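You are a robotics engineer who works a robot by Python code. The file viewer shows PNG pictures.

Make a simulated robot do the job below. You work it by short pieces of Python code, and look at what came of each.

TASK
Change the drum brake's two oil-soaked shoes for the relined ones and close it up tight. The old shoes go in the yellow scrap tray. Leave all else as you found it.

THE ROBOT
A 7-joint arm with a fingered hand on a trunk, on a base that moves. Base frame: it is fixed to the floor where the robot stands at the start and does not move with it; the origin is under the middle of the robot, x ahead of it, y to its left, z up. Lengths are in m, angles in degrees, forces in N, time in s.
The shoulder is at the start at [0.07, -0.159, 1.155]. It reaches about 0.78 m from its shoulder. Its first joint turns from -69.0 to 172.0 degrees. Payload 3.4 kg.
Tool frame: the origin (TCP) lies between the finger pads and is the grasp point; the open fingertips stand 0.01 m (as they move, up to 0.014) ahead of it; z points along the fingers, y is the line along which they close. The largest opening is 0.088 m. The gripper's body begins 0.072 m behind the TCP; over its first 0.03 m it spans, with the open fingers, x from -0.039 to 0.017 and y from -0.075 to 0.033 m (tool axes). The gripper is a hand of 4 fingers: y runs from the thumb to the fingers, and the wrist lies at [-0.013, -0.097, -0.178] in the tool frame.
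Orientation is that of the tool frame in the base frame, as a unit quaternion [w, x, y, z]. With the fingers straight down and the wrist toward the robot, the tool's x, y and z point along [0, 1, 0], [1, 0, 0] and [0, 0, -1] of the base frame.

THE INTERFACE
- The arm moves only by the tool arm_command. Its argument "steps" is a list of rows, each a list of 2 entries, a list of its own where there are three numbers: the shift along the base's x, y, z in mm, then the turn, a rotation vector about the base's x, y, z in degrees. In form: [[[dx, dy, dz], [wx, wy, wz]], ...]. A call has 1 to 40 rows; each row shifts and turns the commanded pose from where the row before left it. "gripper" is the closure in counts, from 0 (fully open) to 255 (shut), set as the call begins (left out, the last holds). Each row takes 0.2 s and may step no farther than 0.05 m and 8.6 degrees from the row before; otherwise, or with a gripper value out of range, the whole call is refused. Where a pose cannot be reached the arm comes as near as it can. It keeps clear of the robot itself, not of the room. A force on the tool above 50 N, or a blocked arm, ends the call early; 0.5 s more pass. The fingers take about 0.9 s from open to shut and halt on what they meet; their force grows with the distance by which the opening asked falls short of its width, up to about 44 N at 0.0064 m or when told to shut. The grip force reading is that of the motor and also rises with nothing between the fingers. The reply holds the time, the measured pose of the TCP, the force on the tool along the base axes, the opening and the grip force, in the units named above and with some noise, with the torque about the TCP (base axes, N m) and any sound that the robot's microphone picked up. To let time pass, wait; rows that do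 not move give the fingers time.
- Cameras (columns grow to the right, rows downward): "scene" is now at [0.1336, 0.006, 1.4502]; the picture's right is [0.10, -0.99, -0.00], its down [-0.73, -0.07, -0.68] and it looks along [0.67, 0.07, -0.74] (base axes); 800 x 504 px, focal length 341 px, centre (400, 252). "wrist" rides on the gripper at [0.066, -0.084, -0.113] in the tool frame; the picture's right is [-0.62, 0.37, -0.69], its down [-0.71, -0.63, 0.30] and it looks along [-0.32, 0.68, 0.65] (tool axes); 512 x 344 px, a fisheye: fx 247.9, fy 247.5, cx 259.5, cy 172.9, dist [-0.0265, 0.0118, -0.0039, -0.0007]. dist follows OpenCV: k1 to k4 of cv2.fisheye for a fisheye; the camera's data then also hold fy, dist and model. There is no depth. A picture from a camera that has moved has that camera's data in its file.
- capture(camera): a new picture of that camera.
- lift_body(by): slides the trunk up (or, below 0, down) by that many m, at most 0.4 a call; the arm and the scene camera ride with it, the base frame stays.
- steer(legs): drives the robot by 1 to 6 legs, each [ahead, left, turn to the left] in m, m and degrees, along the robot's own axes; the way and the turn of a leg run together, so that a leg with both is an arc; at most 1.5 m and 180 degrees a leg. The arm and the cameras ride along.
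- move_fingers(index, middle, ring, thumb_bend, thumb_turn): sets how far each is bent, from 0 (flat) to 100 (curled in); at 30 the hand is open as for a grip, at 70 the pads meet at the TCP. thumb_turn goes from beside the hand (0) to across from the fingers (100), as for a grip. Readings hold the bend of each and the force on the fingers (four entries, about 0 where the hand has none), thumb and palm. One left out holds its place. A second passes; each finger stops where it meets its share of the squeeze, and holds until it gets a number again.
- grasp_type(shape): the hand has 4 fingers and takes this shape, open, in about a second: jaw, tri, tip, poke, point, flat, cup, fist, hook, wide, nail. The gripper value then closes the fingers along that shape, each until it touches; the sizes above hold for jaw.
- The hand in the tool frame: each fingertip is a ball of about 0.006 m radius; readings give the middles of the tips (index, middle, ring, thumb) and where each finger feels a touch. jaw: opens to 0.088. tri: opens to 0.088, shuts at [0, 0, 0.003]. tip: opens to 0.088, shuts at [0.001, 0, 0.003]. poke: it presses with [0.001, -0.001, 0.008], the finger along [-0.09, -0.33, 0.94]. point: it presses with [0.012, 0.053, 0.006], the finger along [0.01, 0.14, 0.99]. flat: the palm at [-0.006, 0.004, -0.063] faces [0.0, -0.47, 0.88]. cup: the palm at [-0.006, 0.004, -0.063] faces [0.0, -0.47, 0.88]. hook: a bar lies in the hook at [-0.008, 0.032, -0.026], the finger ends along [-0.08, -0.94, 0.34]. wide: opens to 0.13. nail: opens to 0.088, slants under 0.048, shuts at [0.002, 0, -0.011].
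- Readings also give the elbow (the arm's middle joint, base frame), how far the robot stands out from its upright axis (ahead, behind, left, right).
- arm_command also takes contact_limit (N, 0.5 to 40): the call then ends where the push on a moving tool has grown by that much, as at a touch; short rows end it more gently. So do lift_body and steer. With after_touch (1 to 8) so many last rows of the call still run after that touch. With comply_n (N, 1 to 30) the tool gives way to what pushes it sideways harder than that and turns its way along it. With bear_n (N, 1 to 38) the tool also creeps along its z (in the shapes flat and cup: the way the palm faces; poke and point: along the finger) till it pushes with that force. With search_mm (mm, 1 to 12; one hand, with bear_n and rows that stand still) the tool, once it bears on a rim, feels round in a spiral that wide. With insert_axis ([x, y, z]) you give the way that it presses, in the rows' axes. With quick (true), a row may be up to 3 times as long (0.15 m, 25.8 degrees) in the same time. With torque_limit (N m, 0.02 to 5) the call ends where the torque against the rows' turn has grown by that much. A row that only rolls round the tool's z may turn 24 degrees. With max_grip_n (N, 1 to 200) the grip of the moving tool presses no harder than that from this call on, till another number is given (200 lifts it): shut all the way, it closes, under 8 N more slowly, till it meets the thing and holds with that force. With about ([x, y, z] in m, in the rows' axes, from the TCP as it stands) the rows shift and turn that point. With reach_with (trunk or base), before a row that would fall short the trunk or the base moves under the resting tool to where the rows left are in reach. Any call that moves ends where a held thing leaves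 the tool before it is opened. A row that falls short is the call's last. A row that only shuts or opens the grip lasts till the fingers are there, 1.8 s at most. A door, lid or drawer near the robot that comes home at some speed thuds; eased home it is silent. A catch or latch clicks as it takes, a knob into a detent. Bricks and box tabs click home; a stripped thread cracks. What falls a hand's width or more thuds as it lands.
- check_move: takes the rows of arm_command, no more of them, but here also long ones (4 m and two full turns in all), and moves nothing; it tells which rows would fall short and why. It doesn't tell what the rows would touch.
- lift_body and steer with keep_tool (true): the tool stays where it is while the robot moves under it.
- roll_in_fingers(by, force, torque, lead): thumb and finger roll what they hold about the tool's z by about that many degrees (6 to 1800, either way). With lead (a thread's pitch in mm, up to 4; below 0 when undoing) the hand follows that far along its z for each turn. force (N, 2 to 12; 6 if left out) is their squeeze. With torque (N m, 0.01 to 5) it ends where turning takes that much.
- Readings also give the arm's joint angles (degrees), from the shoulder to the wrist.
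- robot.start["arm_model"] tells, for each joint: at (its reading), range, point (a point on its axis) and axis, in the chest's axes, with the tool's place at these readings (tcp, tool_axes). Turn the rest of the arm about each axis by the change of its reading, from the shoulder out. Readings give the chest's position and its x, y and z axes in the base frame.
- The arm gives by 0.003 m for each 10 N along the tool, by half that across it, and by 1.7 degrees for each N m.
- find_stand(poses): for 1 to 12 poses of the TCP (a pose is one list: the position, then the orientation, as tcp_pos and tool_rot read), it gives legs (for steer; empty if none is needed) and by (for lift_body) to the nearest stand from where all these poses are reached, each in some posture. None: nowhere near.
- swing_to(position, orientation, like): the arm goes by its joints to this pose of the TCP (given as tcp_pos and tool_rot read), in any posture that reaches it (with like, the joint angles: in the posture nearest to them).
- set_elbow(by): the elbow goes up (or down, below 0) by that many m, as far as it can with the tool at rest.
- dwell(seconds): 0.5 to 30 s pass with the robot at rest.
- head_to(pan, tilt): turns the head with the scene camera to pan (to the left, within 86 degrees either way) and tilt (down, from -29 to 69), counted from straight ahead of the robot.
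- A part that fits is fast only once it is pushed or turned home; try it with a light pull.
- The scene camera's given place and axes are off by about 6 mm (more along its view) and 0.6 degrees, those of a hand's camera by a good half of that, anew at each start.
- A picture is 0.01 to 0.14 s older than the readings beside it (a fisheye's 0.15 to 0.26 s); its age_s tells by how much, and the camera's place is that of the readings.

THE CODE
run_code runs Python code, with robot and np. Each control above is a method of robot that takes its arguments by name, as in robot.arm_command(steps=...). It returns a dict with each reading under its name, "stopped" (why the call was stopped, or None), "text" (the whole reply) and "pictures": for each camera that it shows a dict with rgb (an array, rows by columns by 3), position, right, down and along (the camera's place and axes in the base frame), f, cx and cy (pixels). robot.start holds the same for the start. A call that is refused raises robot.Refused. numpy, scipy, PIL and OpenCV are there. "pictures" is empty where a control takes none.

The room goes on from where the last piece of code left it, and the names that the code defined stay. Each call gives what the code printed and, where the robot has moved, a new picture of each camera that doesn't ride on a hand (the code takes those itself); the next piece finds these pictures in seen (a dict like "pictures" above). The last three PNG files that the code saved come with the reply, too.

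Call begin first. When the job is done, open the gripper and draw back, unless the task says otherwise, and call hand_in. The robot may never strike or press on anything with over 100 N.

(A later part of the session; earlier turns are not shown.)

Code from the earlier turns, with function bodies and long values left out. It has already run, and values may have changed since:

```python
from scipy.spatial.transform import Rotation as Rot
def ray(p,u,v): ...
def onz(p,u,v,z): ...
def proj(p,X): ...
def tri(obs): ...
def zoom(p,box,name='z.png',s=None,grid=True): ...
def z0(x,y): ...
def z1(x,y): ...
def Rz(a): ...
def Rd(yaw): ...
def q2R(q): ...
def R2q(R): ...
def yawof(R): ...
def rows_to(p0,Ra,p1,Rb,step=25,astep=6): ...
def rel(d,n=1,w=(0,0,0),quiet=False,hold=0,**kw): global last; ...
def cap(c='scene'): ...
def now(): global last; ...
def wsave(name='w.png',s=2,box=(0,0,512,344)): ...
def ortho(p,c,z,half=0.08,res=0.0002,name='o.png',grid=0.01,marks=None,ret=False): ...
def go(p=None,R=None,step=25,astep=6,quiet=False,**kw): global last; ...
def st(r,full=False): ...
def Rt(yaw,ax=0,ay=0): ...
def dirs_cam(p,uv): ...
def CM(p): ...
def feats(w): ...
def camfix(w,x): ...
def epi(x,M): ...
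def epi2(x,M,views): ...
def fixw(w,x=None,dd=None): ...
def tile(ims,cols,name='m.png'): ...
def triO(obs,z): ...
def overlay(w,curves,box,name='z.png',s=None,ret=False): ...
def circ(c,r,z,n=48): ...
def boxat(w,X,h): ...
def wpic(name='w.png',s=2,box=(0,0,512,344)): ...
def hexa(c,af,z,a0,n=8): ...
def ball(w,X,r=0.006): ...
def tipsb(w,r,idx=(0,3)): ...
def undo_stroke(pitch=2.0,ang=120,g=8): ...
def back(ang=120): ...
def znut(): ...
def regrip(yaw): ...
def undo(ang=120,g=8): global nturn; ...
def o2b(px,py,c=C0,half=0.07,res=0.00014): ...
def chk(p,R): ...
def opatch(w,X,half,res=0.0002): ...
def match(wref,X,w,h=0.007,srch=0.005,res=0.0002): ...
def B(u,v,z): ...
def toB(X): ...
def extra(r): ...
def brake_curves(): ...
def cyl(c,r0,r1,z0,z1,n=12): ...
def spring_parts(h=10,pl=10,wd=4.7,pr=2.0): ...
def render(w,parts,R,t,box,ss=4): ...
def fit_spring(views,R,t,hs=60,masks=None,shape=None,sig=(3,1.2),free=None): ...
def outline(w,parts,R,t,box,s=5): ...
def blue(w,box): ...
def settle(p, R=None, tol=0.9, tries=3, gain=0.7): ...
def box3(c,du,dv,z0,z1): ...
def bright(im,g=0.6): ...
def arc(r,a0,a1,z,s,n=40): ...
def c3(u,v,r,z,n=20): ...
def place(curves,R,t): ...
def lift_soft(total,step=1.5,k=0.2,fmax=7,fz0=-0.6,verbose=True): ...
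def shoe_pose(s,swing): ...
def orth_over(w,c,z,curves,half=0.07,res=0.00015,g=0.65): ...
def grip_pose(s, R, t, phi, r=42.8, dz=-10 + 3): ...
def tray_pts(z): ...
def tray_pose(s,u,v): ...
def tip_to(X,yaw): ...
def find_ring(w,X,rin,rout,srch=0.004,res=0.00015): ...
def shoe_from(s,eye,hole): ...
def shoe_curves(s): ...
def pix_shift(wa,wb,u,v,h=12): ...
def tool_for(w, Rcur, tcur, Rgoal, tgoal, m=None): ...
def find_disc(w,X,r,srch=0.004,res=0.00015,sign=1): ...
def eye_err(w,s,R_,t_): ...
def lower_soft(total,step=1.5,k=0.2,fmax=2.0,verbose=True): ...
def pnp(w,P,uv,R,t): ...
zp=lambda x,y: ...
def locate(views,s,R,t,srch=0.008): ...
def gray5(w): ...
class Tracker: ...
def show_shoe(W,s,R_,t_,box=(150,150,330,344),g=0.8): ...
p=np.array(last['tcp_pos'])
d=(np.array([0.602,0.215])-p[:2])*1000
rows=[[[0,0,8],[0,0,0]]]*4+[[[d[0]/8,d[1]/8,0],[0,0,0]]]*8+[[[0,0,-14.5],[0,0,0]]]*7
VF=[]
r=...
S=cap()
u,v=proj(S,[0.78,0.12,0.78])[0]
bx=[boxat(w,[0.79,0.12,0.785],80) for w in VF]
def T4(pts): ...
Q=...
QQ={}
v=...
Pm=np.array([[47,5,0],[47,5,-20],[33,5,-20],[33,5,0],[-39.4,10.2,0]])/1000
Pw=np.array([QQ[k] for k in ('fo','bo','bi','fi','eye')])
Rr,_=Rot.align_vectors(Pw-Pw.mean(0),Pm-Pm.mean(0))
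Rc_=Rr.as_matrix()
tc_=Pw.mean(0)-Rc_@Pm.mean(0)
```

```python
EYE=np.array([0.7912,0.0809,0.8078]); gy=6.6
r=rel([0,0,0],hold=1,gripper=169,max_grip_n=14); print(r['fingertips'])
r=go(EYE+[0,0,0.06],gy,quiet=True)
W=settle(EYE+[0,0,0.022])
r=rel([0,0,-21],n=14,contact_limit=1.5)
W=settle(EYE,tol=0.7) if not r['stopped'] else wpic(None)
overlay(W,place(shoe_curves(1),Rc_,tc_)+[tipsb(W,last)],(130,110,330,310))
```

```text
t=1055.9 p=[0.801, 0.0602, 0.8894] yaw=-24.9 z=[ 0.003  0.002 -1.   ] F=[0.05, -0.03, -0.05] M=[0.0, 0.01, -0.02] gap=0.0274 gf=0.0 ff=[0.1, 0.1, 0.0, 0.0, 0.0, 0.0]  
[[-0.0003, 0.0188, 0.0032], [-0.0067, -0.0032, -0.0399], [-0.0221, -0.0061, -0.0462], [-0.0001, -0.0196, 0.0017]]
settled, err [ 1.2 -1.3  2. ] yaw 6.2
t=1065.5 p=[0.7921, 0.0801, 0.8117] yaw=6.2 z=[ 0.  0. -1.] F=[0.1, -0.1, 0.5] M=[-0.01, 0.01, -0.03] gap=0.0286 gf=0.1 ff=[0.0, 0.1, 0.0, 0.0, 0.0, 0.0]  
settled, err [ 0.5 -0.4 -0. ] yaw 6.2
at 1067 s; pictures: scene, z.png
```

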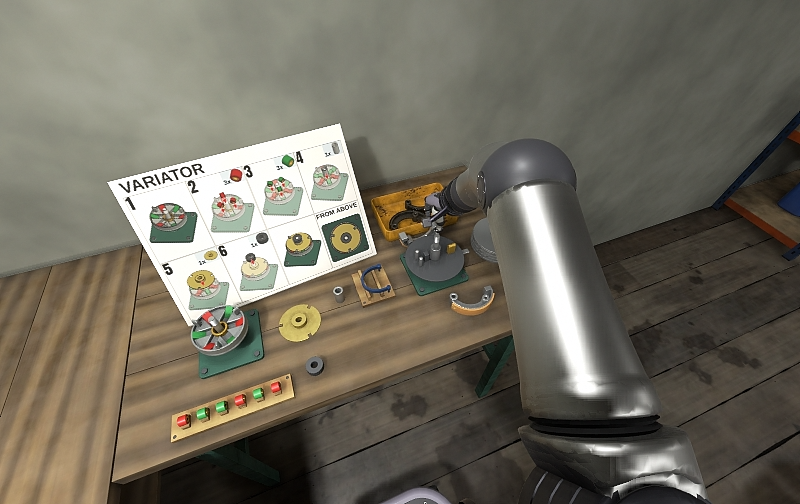

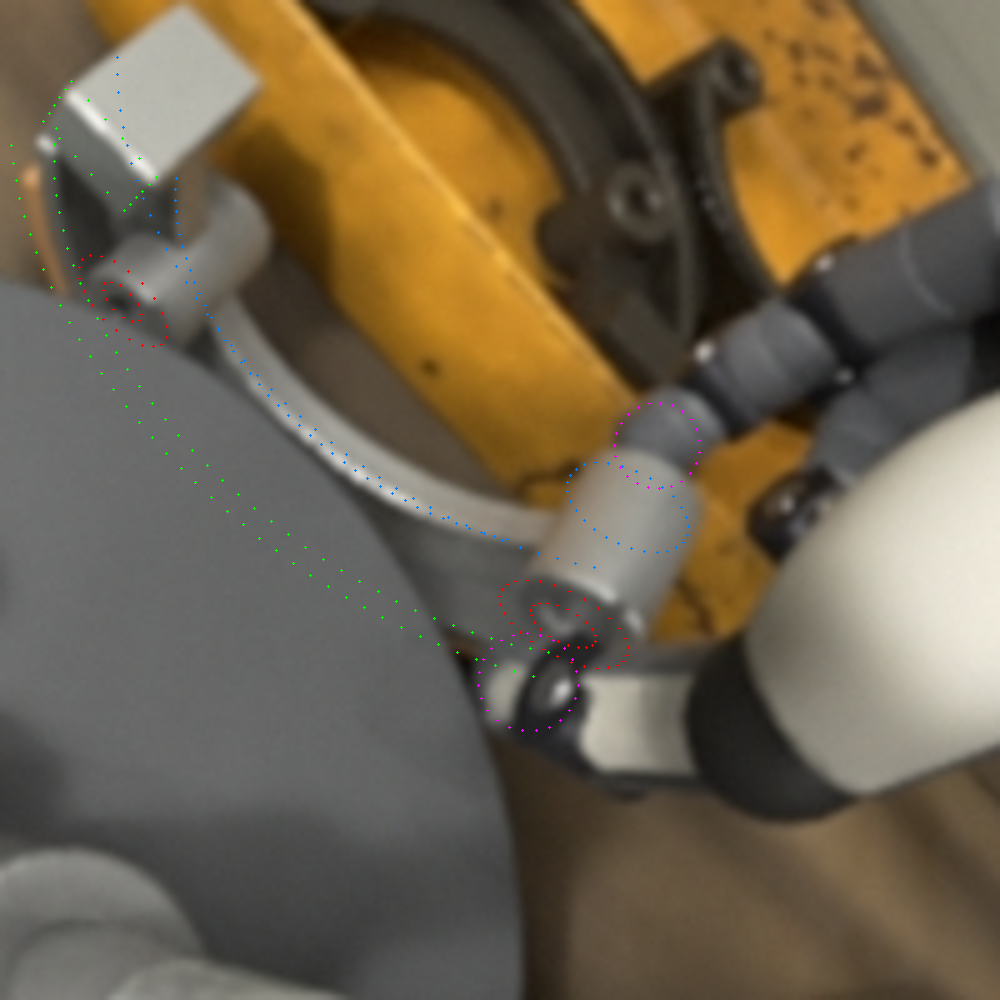

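```python
r=rel([0,0,0],hold=5,gripper=255,max_grip_n=14); print(r['fingertips'])
Wr=[wpic(None)]
for k in range(3):
    r=rel([0,0,8],n=4,hold=2,contact_limit=3); Wr.append(wpic(None))
    if r['stopped']: break
tile([overlay(w,[],(110,90,330,300),None,s=3,ret=True) for w in Wr],2)
```

```text
t=1069.8 p=[0.7925, 0.0802, 0.8068] yaw=6.2 z=[ 0.001 -0.001 -1.   ] F=[0.13, -0.48, 0.56] M=[-0.01, 0.02, -0.02] gap=0.0131 gf=6.0 ff=[10.3, 0.1, 0.1, 0.0, 8.1, 0.0]  touch: [[0.001, 0.0104, 0.0008], -, -, [-0.0002, -0.0095, -0.0006]]
[[-0.0003, 0.0115, 0.0031], [-0.007, -0.0017, -0.0494], [-0.0213, -0.0038, -0.0552], [0.0007, -0.0139, 0.0023]]
t=1071.7 p=[0.7931, 0.0791, 0.8164] yaw=6.2 z=[ 0.001 -0.001 -1.   ] F=[-0.16, -0.1, -1.06] M=[-0.01, -0.06, 0.01] gap=0.0144 gf=5.8 ff=[8.9, 0.0, 0.0, 0.0, 7.1, 0.0]  touch: [[0.0005, 0.0106, 0.0014], -, -, [0.0009, -0.0103, -0.0008]]
t=1073.8 p=[0.7915, 0.0802, 0.8245] yaw=6.2 z=[ 0.001 -0.001 -1.   ] F=[0.32, -0.02, -0.4] M=[-0.03, 0.01, -0.03] gap=0.0141 gf=6.7 ff=[8.6, 0.0, 0.0, 0.0, 7.1, 0.1]  touch: [[0.0009, 0.0116, 0.0008], -, -, [0.0013, -0.0095, 0.0006]]
t=1076.0 p=[0.7914, 0.08, 0.8315] yaw=6.2 z=[ 0.001 -0.001 -1.   ] F=[0.47, 0.25, -0.8] M=[-0.02, -0.01, -0.02] gap=0.0131 gf=14.2 ff=[17.4, 0.0, 0.1, 0.0, 16.0, 0.1]  touch: [[0.0005, 0.0122, 0.0022], -, -, [-0.0002, -0.0096, 0.0002]]
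at 1077 s; pictures: scene, m.png
```

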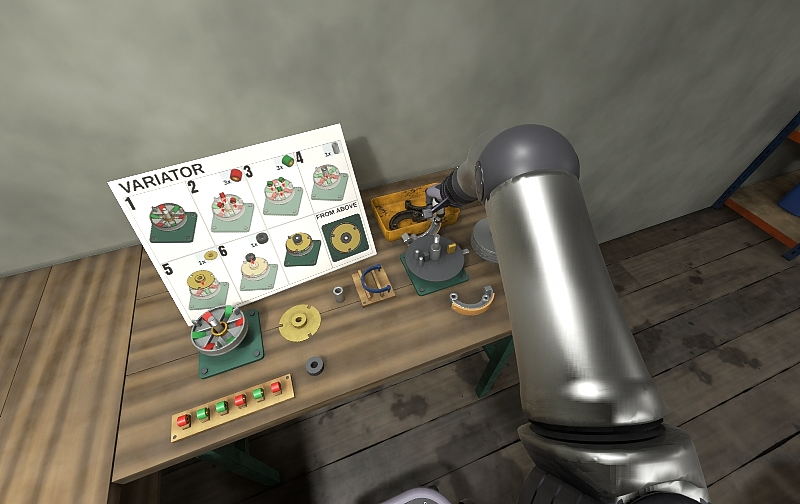

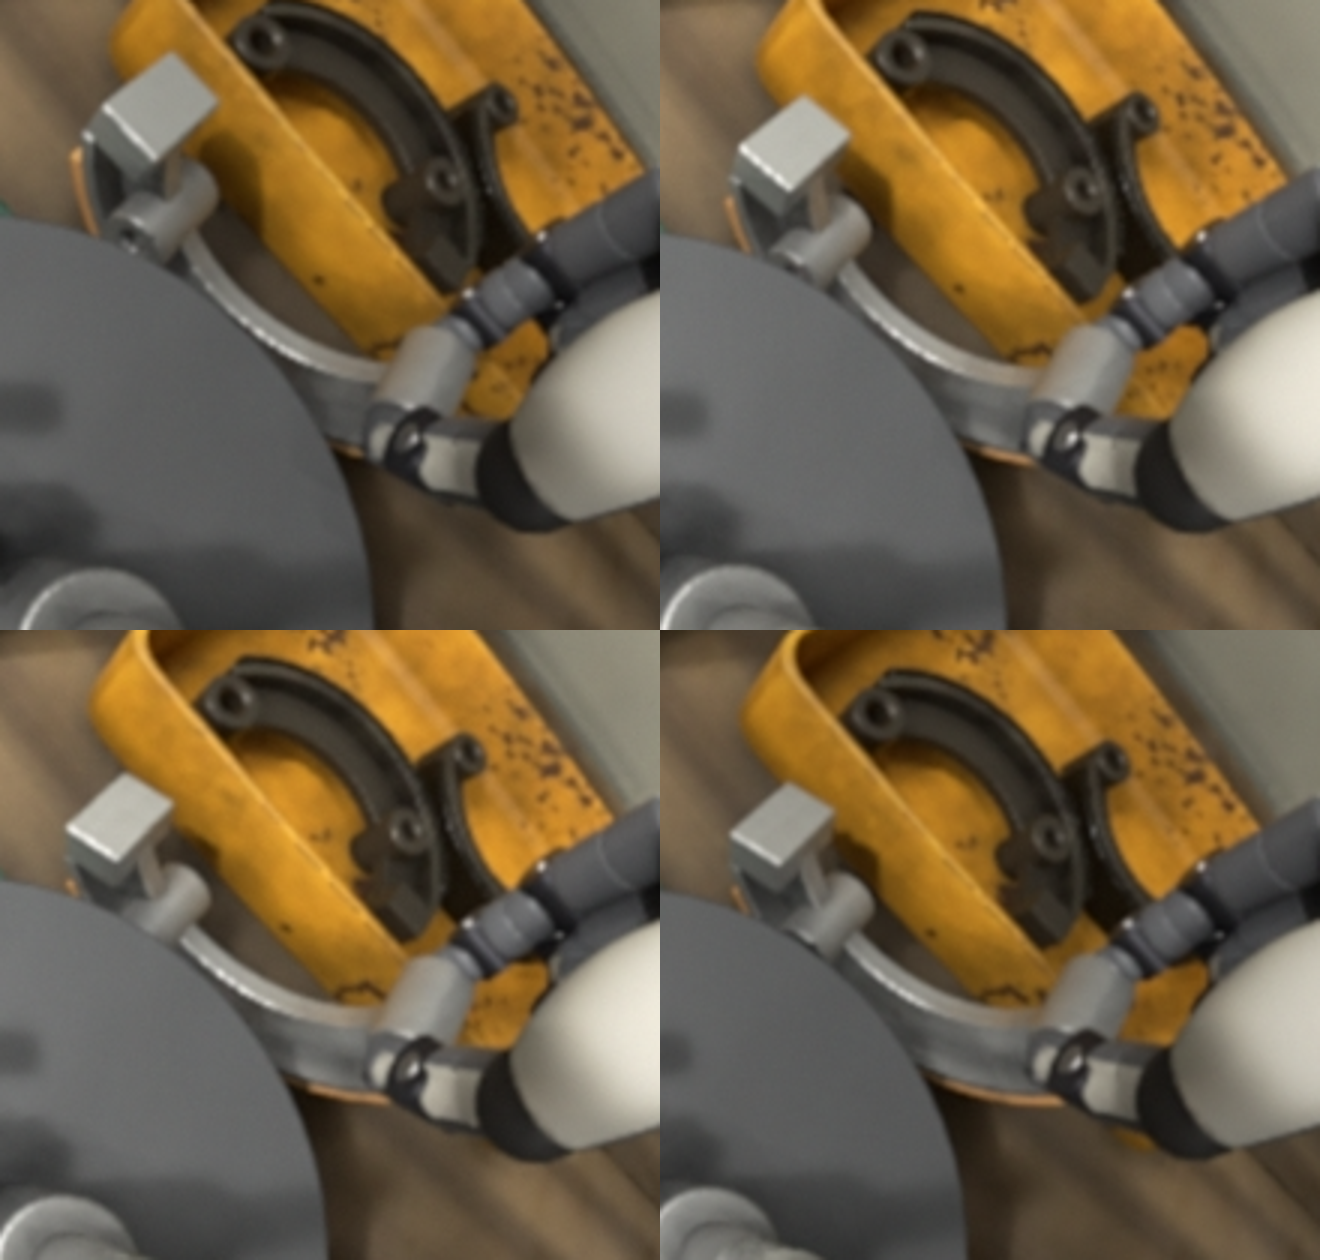

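```python
Wr=[]
for k in range(4):
    r=rel([0,0,25],n=8,hold=2,contact_limit=3); Wr.append(wpic(None))
    if r['stopped']: break
tile([overlay(w,[],(110,90,330,300),None,s=3,ret=True) for w in Wr],2)
```

```text
t=1078.8 p=[0.7923, 0.079, 0.8559] yaw=6.2 z=[ 0.001 -0.001 -1.   ] F=[-0.37, 0.18, -1.13] M=[-0.03, 0.02, 0.04] gap=0.0131 gf=13.5 ff=[17.3, 0.0, 0.0, 0.1, 16.1, 0.0]  touch: [[-0.001, 0.0112, 0.0015], -, -, [0.0001, -0.0088, 0.0003]]
t=1081.4 p=[0.7911, 0.0809, 0.8826] yaw=6.2 z=[ 0.  0. -1.] F=[0.19, -0.42, -0.52] M=[0.01, -0.03, 0.0] gap=0.0131 gf=13.8 ff=[17.3, 0.1, 0.1, 0.0, 16.1, 0.1]  touch: [[0.0002, 0.012, 0.002], -, -, [-0.0005, -0.0085, 0.0006]]
t=1084.1 p=[0.7928, 0.0799, 0.9053] yaw=6.2 z=[ 0.  0. -1.] F=[-0.22, 0.18, -0.82] M=[-0.01, -0.03, 0.0] gap=0.0131 gf=14.0 ff=[17.4, 0.0, 0.1, 0.1, 16.1, 0.0]  touch: [[0.0005, 0.0115, 0.0018], -, -, [0.0008, -0.0097, -0.0001]]
t=1086.8 p=[0.7915, 0.0794, 0.9321] yaw=6.2 z=[ 0.001 -0.001 -1.   ] F=[0.43, 0.09, -0.46] M=[-0.04, 0.01, 0.0] gap=0.0136 gf=14.5 ff=[17.8, 0.0, 0.0, 0.0, 17.3, 0.1]  touch: [[-0.0012, 0.0116, 0.0015], -, -, [0.0022, -0.0105, 0.0004]]
at 1087 s; pictures: scene, m.png
```

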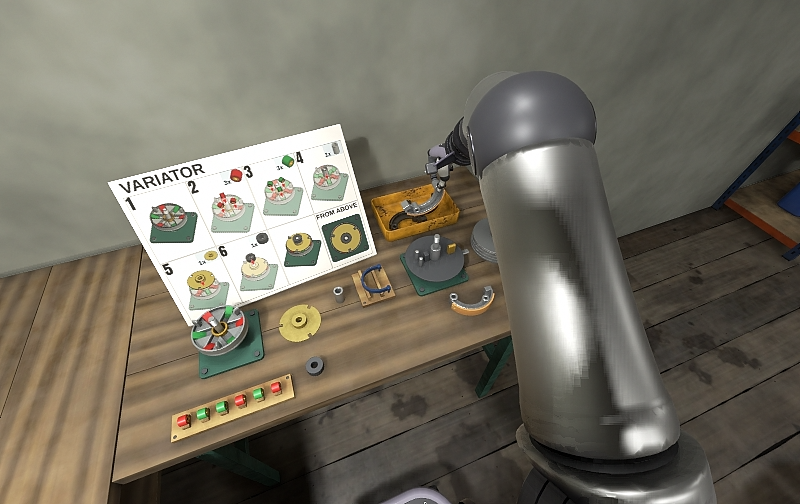

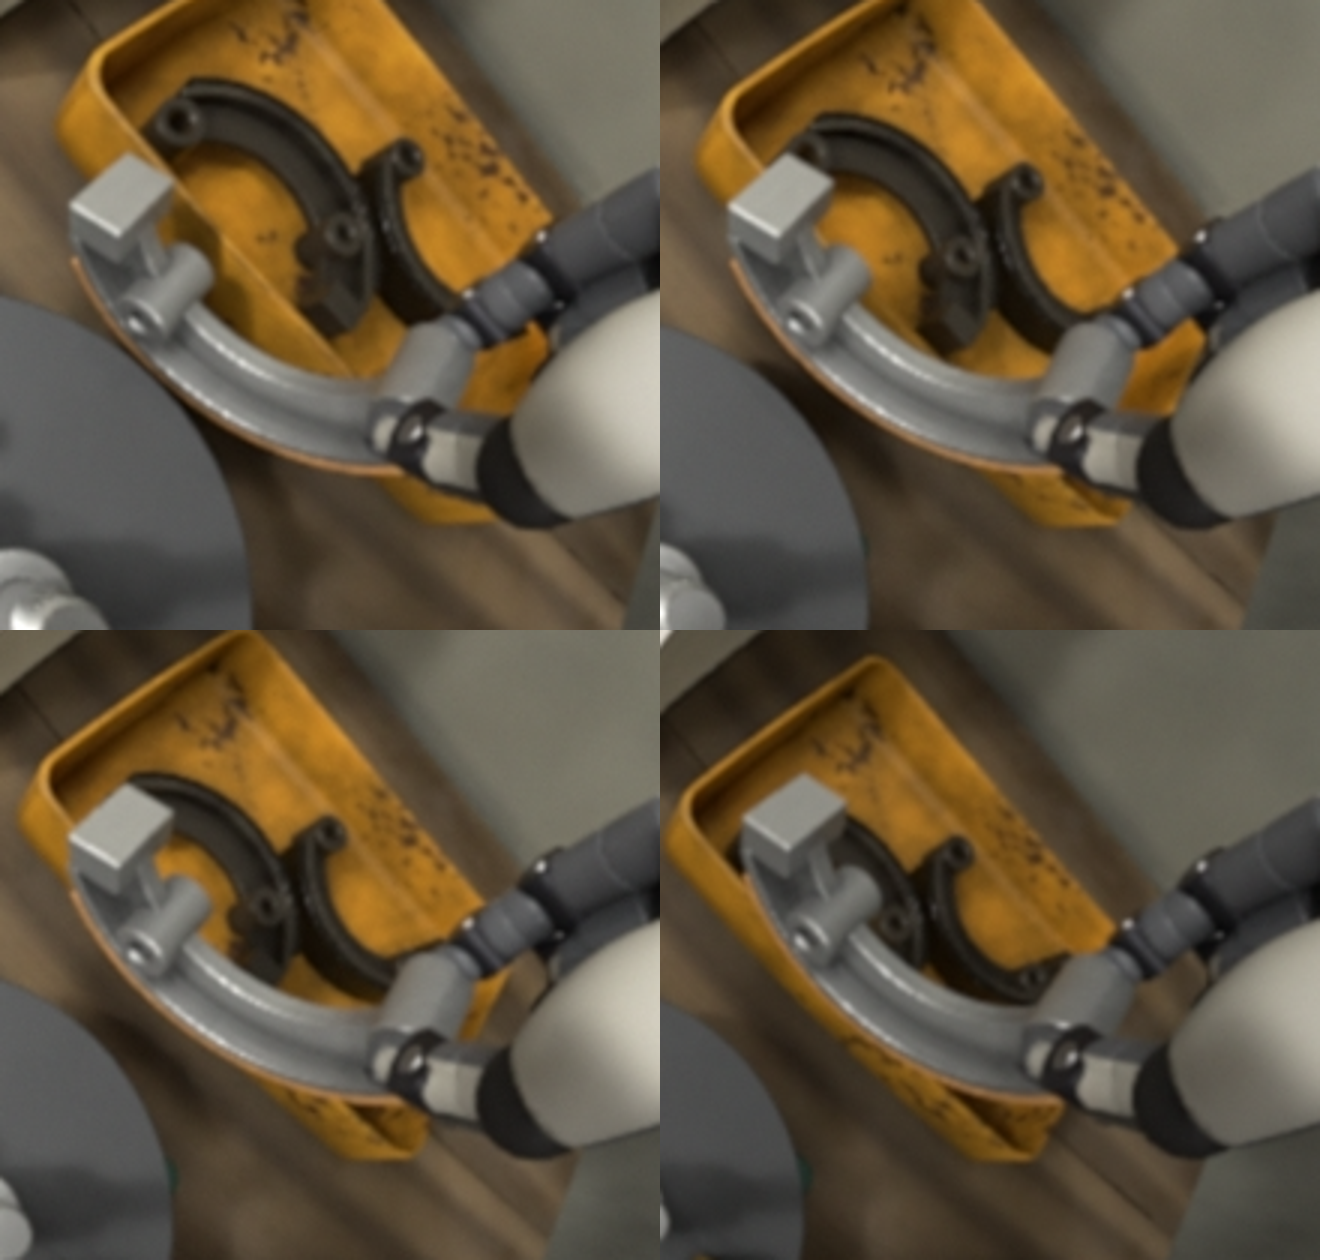

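```python
r=rel([0,0,18],n=3,quiet=True)
r=go([0.60,0.215,0.95],6.2,step=10,quiet=True); st(r)
r=go([0.59,0.225,0.875],6.2,step=10,quiet=True); print(r['joint angles'])
z=[0,0,0]
Rl=Rt(145,38)
rv=np.degrees(Rot.from_matrix(Rl@Rd(145).T).as_rotvec()).tolist()
print(robot.check_move(steps=[[z,[0,0,70]],[z,[0,0,68.8]],[[-30,30,0],rv],[[0,0,-62],z]])['text'].split('\n')[0])
W=wpic('w.png')
```

```text
t=1095.0 p=[0.5999, 0.2127, 0.9512] yaw=6.2 z=[ 0.001 -0.001 -1.   ] F=[0.2, 0.0, -0.3] M=[-0.03, -0.04, 0.03] gap=0.0137 gf=13.8 ff=[16.4, 0.0, 0.1, 0.0, 17.3, 0.0]  touch: [[-0.001, 0.0108, 0.0023], -, -, [0.0007, -0.01, -0.0003]]
[143.8, 32.9, 12.4, 132.0, -139.8, -33.7, 116.0]
every row is in reach
at 1098 s; pictures: scene, w.png
```

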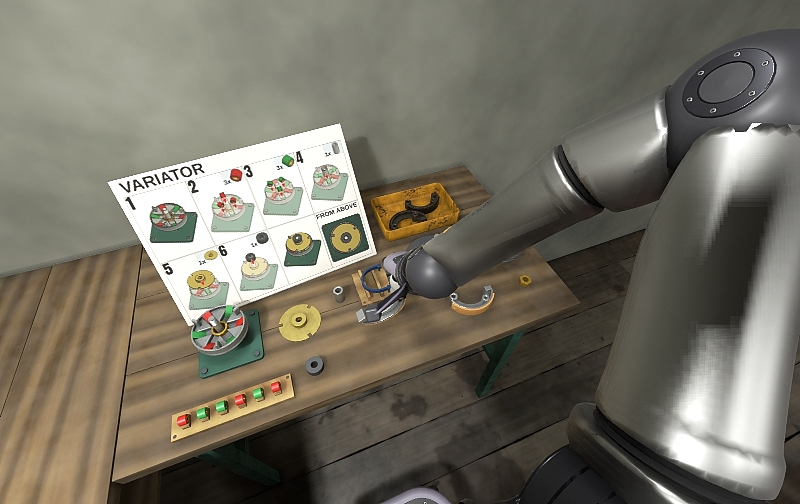

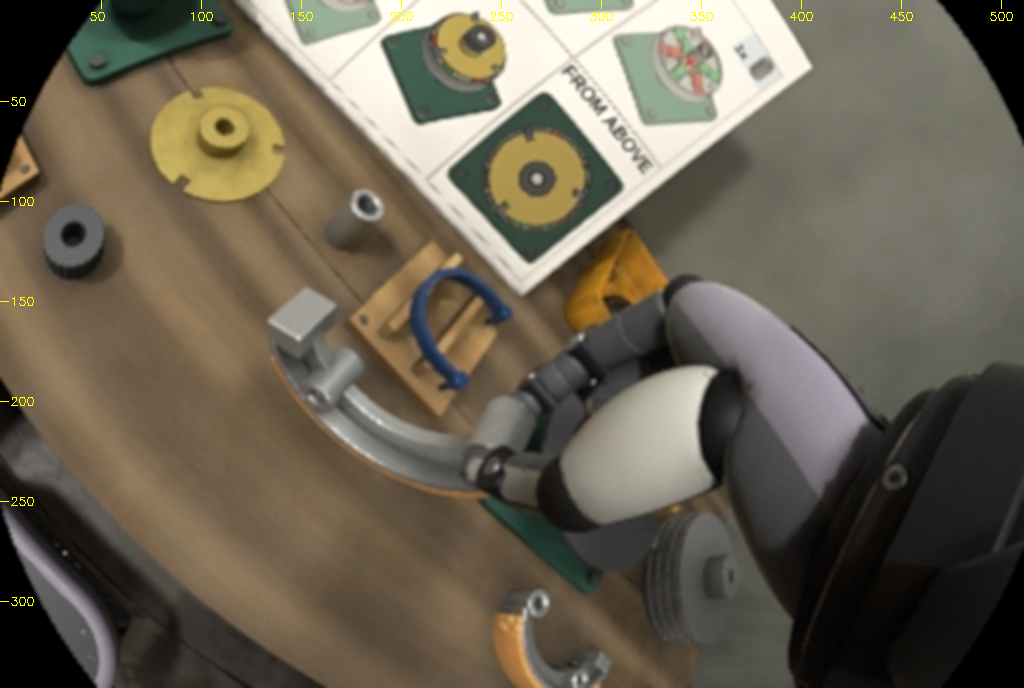

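```python
import inspect
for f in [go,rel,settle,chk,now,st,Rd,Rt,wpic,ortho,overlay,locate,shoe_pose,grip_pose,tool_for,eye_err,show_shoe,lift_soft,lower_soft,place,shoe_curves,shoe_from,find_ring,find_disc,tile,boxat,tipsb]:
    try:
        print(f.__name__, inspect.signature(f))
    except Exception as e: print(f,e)
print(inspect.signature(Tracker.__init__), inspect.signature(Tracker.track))
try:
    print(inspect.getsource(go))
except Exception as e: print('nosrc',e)
print(now())
w=wpic('w.png')
```

```text
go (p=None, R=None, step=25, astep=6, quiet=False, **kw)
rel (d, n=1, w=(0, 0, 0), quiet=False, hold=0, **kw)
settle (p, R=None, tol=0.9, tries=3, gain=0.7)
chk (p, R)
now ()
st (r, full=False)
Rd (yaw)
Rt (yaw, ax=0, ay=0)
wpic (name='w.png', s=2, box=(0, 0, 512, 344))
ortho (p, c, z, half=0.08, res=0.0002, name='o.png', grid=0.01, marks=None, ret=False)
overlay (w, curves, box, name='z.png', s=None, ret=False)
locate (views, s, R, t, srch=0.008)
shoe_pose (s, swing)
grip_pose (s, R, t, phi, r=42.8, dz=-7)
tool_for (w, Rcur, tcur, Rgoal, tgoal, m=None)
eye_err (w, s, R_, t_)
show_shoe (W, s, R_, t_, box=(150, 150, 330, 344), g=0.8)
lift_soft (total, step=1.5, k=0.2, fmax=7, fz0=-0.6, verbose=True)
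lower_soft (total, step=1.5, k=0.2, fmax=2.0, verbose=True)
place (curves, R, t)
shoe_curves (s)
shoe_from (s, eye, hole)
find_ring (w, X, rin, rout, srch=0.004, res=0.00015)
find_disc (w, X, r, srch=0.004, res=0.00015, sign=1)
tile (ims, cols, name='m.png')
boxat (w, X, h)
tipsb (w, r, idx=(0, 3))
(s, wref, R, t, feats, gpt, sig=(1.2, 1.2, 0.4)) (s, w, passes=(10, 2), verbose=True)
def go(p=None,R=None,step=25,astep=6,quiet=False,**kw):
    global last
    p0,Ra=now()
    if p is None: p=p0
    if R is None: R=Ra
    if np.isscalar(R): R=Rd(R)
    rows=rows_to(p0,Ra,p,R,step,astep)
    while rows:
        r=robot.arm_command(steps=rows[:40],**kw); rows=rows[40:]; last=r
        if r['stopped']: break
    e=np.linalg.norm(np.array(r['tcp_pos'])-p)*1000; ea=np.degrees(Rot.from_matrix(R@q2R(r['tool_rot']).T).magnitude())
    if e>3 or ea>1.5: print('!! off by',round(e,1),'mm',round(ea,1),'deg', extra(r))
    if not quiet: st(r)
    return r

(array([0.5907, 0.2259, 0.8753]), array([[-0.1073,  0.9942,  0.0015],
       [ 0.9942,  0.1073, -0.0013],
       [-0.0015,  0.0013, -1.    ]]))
at 1099 s; pictures: scene, w.png
```

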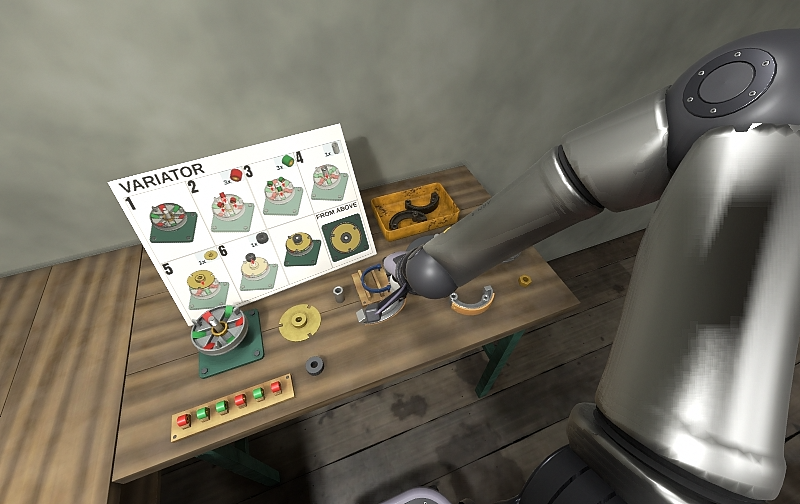

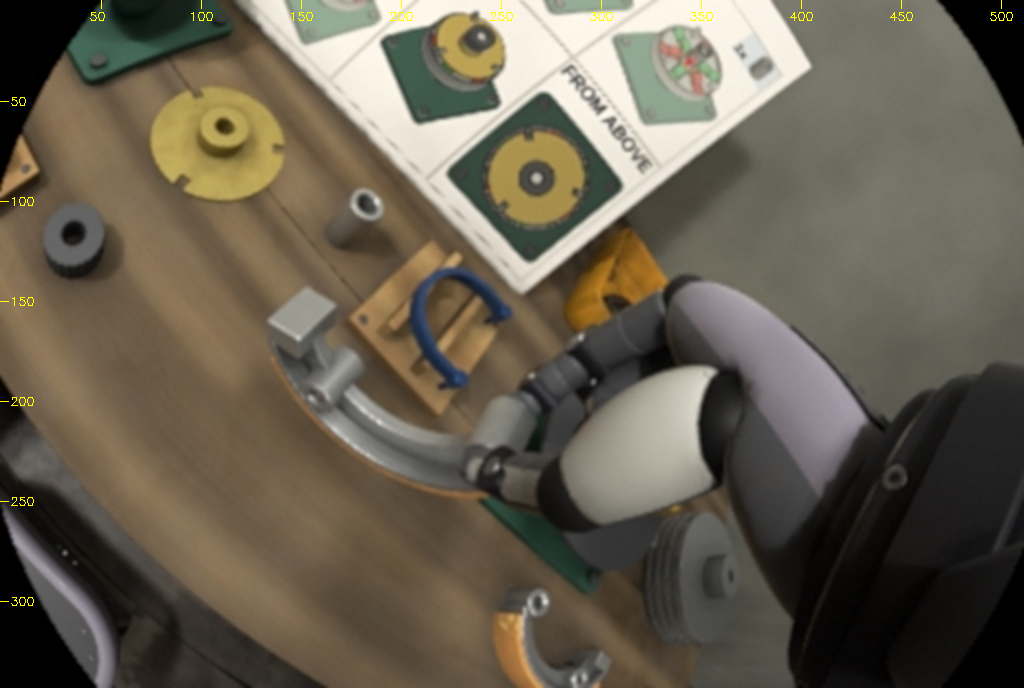

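```python
p0,Ra=now()
r=go(p0,Rd(75),astep=5)
r=go(p0,Rd(145),astep=5)
print(r['joint angles'])
w=wpic('w.png')
sc=robot.capture(camera='scene')['pictures']['scene']
ortho(sc,(0.62,0.22),0.760,half=0.2,res=0.0005,grid=0.05,name='o.png')
```

```text
t=1103.6 p=[0.5904, 0.2255, 0.8744] yaw=75.1 z=[-0.002 -0.002 -1.   ] F=[-0.7, -0.7, -1.4] M=[-0.02, -0.03, -0.01] gap=0.0139 gf=13.9 ff=[16.5, 0.0, 0.0, 0.0, 18.3, 0.0]  touch: [[0.0007, 0.0123, 0.0021], -, -, [0.0004, -0.0105, -0.0003]]
t=1107.4 p=[0.5911, 0.2251, 0.8767] yaw=144.9 z=[-0.003  0.001 -1.   ] F=[0.2, -0.7, -0.3] M=[0.01, -0.01, -0.03] gap=0.0125 gf=14.3 ff=[18.0, 0.0, 0.0, 0.0, 17.6, 0.0]  touch: [[-0.0016, 0.0124, 0.0019], -, -, [-0.0005, -0.0087, 0.0002]]
[124.5, -4.8, -15.0, 83.7, -146.1, 79.9, 14.2]
at 1108 s; pictures: scene, w.png, o.png
```

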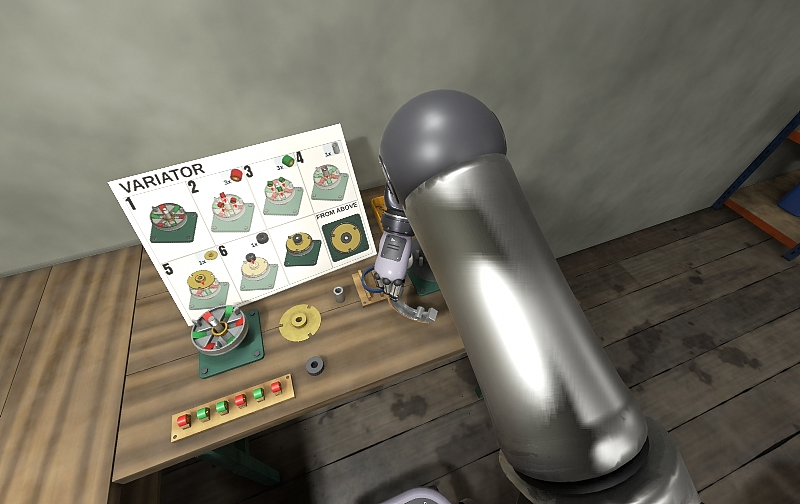

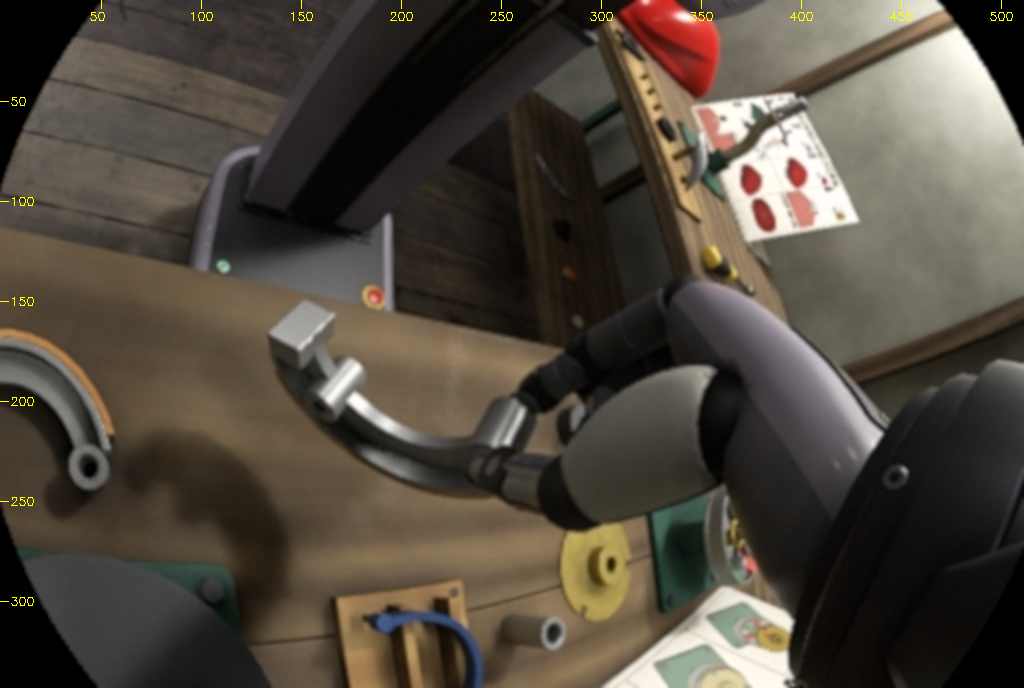

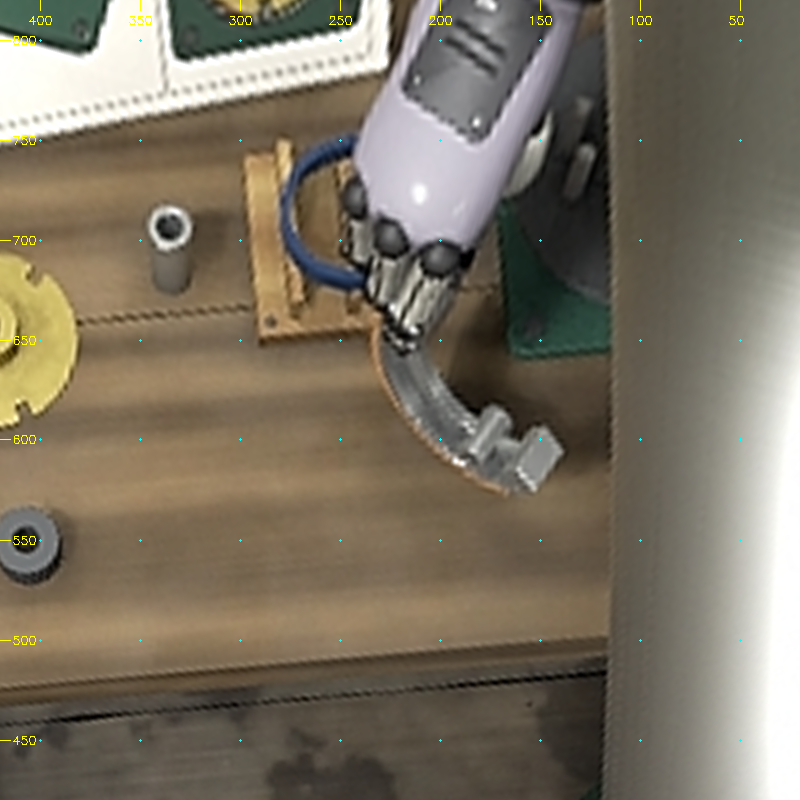

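```python
Rl=Rt(145,38)
pl=np.array([0.578,0.252,0.872])
chk(pl,Rl); chk(pl+[0,0,-0.06],Rl); chk(pl+[0,0,-0.07],Rt(145,48))
r=go(pl,Rl,astep=4)
print(r['joint angles'])
w=wpic('w.png')
sc=robot.capture(camera='scene')['pictures']['scene']
ortho(sc,(0.62,0.22),0.760,half=0.2,res=0.0005,grid=0.05,name='o.png')
```

```text
[0.578 0.252 0.872] every row is in reach
[0.578 0.252 0.812] every row is in reach
[0.578 0.252 0.802] would fall short: row 7 (row 7: the arm would meet the robot's body; short by 0.012 m and 7.0 degrees; another posture of the arm reaches the last pose; with reach_with the robot looks for a place from which the rows are in reach)
t=1113.0 p=[0.5772, 0.2523, 0.8705] yaw=145.3 z=[ 0.51  -0.355 -0.783] F=[0.3, 0.3, -0.5] M=[0.02, 0.02, -0.03] gap=0.0124 gf=14.3 ff=[18.6, 0.0, 0.1, 0.0, 17.2, 0.1]  touch: [[-0.0013, 0.0123, 0.0021], -, -, [0.0, -0.0094, -0.0004]]
[144.2, -17.2, 1.5, 114.8, -155.5, 29.4, 30.7]
at 1114 s; pictures: scene, w.png, o.png
```

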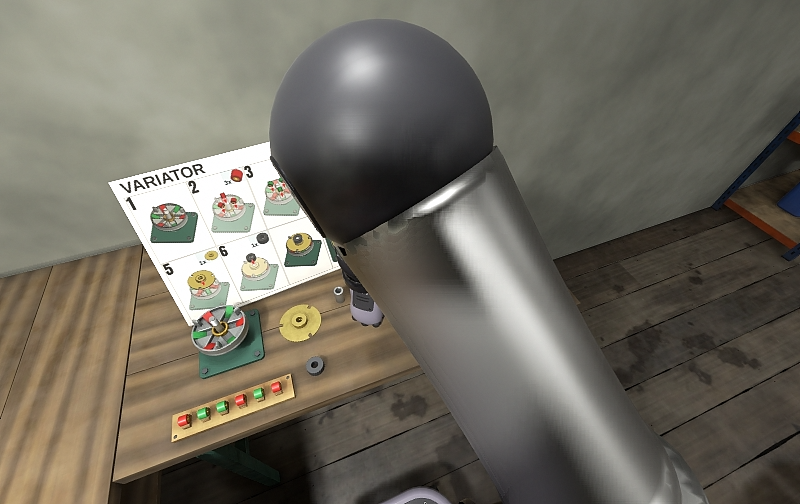

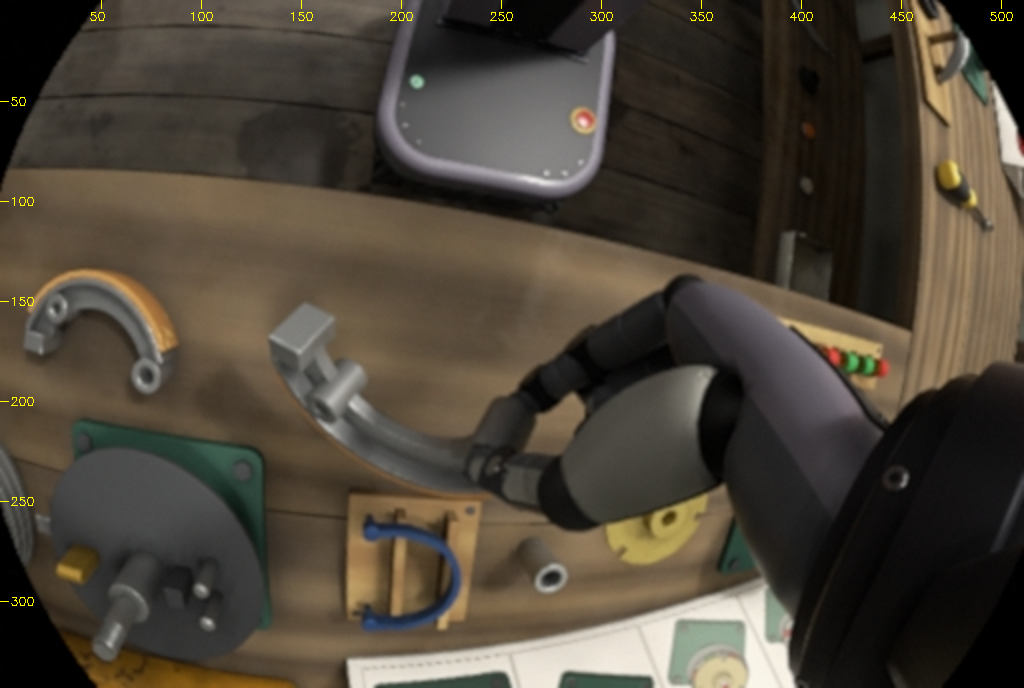

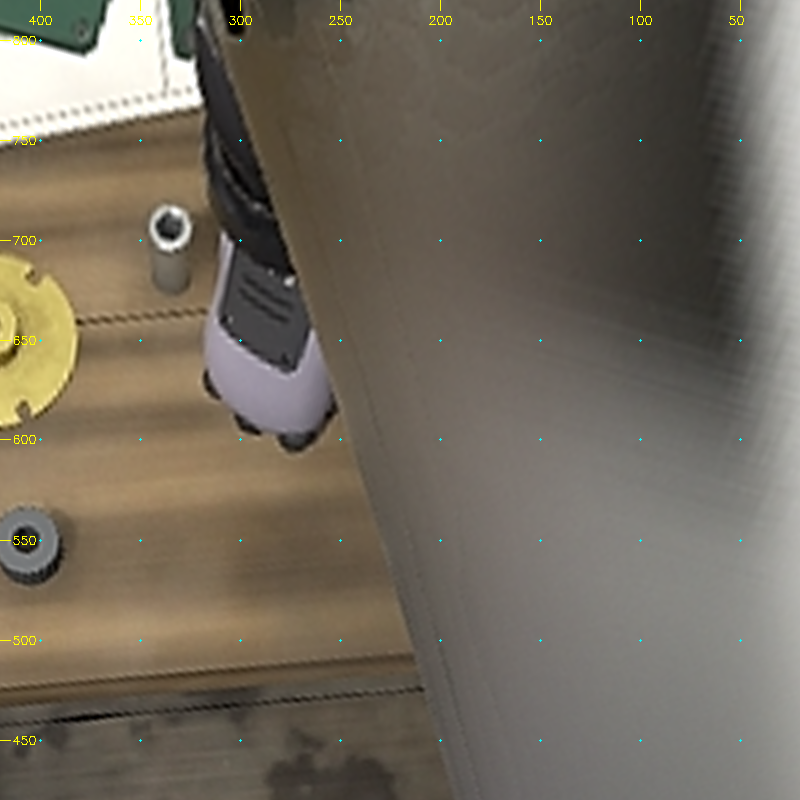

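```python
r=rel([0,0,-44],n=6,hold=3)
for k in range(12):
    r=rel([0,0,-2],hold=3,quiet=True); print(r['tcp_pos'],r['mean force'],r['finger_gap'],r['finger forces'],r['stopped'])
    if r['mean force'][2]>0.0 or r['stopped']: break
w=wpic('w.png')
```

```text
t=1115.4 p=[0.577, 0.2533, 0.8273] yaw=145.4 z=[ 0.507 -0.357 -0.785] F=[-0.06, 0.22, -0.98] M=[0.02, 0.02, 0.01] gap=0.0125 gf=13.7 ff=[17.4, 0.0, 0.0, 0.0, 15.6, 0.1]  touch: [[0.0001, 0.0122, 0.0025], -, -, [0.0011, -0.0099, -0.0001]]
[0.5779, 0.2533, 0.8263] [0.16, 0.08, -0.92] 0.0125 [17.3, 0.0, 0.1, 0.1, 15.5, 0.0] None
[0.5784, 0.2534, 0.8232] [0.13, -0.07, -0.72] 0.0125 [17.5, 0.1, 0.0, 0.0, 15.5, 0.0] None
[0.5773, 0.2534, 0.8209] [0.07, -0.07, -0.67] 0.0124 [16.8, 0.0, 0.1, 0.0, 15.4, 0.0] None
[0.5767, 0.2527, 0.8193] [0.24, 1.08, 0.89] 0.0124 [17.0, 0.0, 0.0, 0.0, 17.7, 0.1] None
at 1120 s; pictures: scene, w.png
```

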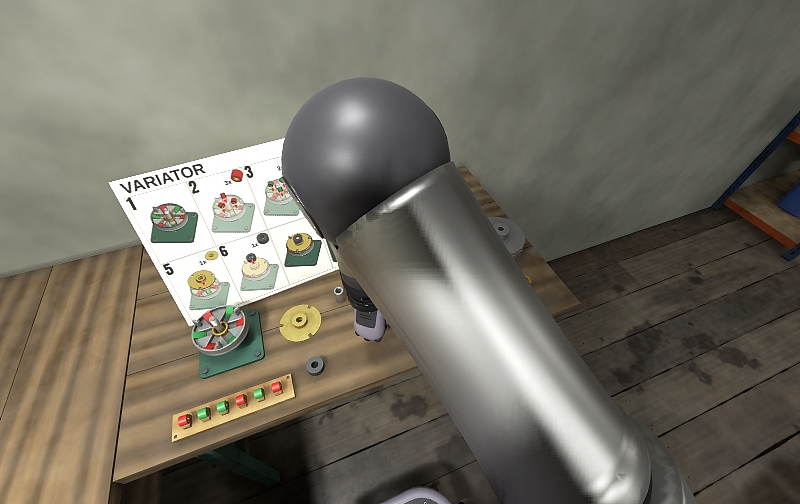

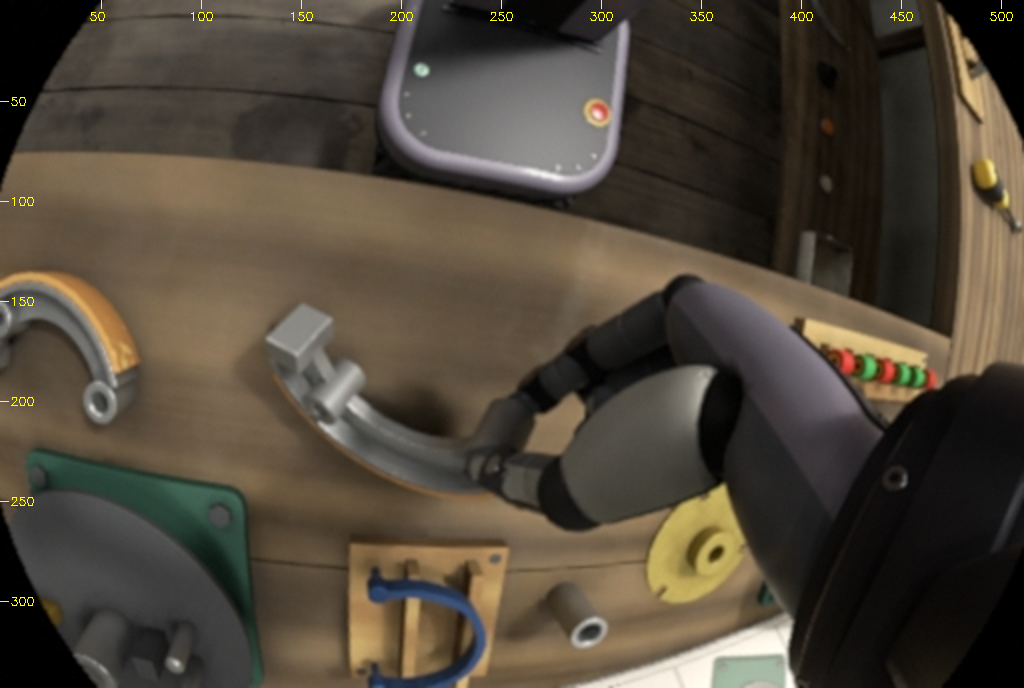

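```python
p0,Ra=now()
cpt=p0+Ra@np.array([0.04,0.011,0.060])
print(cpt)
for a in (5,8,12):
    dR=Ra@Rot.from_rotvec(np.radians([a,0,0])).as_matrix()@Ra.T
    chk(cpt+dR@(p0-cpt)+[0,0,0.001],dR@Ra)
```

```text
[0.5774 0.2032 0.7657]
[0.5729 0.2552 0.8177] would fall short: row 1 (row 1: the arm would meet the robot's body; short by 0.004 m and 4.0 degrees; another posture of the arm reaches the last pose; with reach_with the robot looks for a place from which the rows are in reach)
[0.5708 0.2567 0.8159] would fall short: row 1, 2 (row 1: the arm would meet the robot's body; short by 0.003 m and 3.0 degrees; another posture of the arm reaches the last pose; with reach_with the robot looks for a place from which the rows are in reach)
[0.568  0.2586 0.8133] would fall short: row 1, 2 (row 1: the arm would meet the robot's body; short by 0.005 m and 5.0 degrees; another posture of the arm reaches the last pose; with reach_with the robot looks for a place from which the rows are in reach)
at 1122 s; pictures: scene
```

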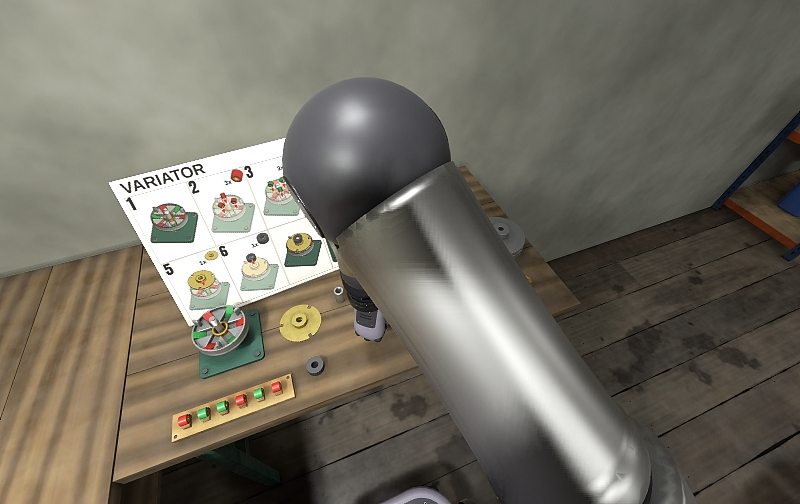

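```python
r=rel([0,0,0.5],hold=3)
r=rel([0,0,0],hold=3,gripper=150)
w1=wpic(None)
r=rel([0,0,0],hold=4,gripper=70)
w2=wpic(None)
r=rel([0,0,0],hold=4,gripper=0)
w3=wpic(None)
tile([w1['rgb'],w2['rgb'],w3['rgb']],2)
print(r['text'][:600])
```

```text
t=1122.8 p=[0.5768, 0.2525, 0.8191] yaw=145.5 z=[ 0.509 -0.356 -0.784] F=[0.04, 0.35, 0.1] M=[0.02, -0.01, -0.02] gap=0.0131 gf=14.6 ff=[17.3, 0.1, 0.0, 0.1, 17.5, 0.0]  touch: [[-0.0019, 0.0112, 0.0032], -, -, [0.0006, -0.0095, 0.001]]
t=1124.6 p=[0.5769, 0.2524, 0.819] yaw=145.5 z=[ 0.509 -0.356 -0.784] F=[-0.04, 0.06, -0.07] M=[0.02, 0.0, -0.03] gap=0.0382 gf=0.2 ff=[0.1, 0.0, 0.0, 0.1, 0.0, 0.1]  
t=1131.1 p=[0.5769, 0.2524, 0.819] yaw=145.5 z=[ 0.509 -0.356 -0.784] F=[-0.05, 0.03, -0.06] M=[-0.02, -0.02, -0.02] gap=0.0597 gf=0.2 ff=[0.0, 0.0, 0.0, 0.0, 0.0, 0.0]  
t=1137.9 p=[0.578, 0.2524, 0.8194] yaw=145.5 z=[ 0.509 -0.356 -0.784] F=[0.13, -0.28, 1.27] M=[0.03, 0.07, 0.03] gap=0.0866 gf=0.1 ff=[2.2, 0.0, 0.1, 0.0, 0.1, 0.1]  touch: [[0.0021, 0.0559, 0.0042], -, -, -]
time_s: 1137.9
tcp_pos: [0.578, 0.2524, 0.8194]
tool_rot: [0.151, -0.439, 0.836, -0.292]
force: [1.2, -0.1, 2.0]
mean force: [0.13, -0.28, 1.27]
moment: [0.03, 0.07, 0.03]
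finger_gap: 0.0866
grasp_force: 0.1
shape: tip
bend: [29.0, 93.0, 95.0, 30.0, 97.0]
finger forces: [2.2, 0.0, 0.1, 0.0, 0.1, 0.1]
fingertips: [[0.0002, 0.0492, 0.0016], [-0.0073, -0.0027, -0.0398], [-0.0211, -0.0065, -0.0469], [0.0008, -0.0497, 0.0014]]
touch: [[0.0021, 0.0559, 0.0042], -, -, -]
joint angles: [134.5, -16.8, 0.9, 112.3, -153.3, 22.4, 28.6]
elbow: [0.4152, 0.2878, 1.2778]
joints allow a turn about the tool's z
at 1138 s; pictures: scene, m.png
```

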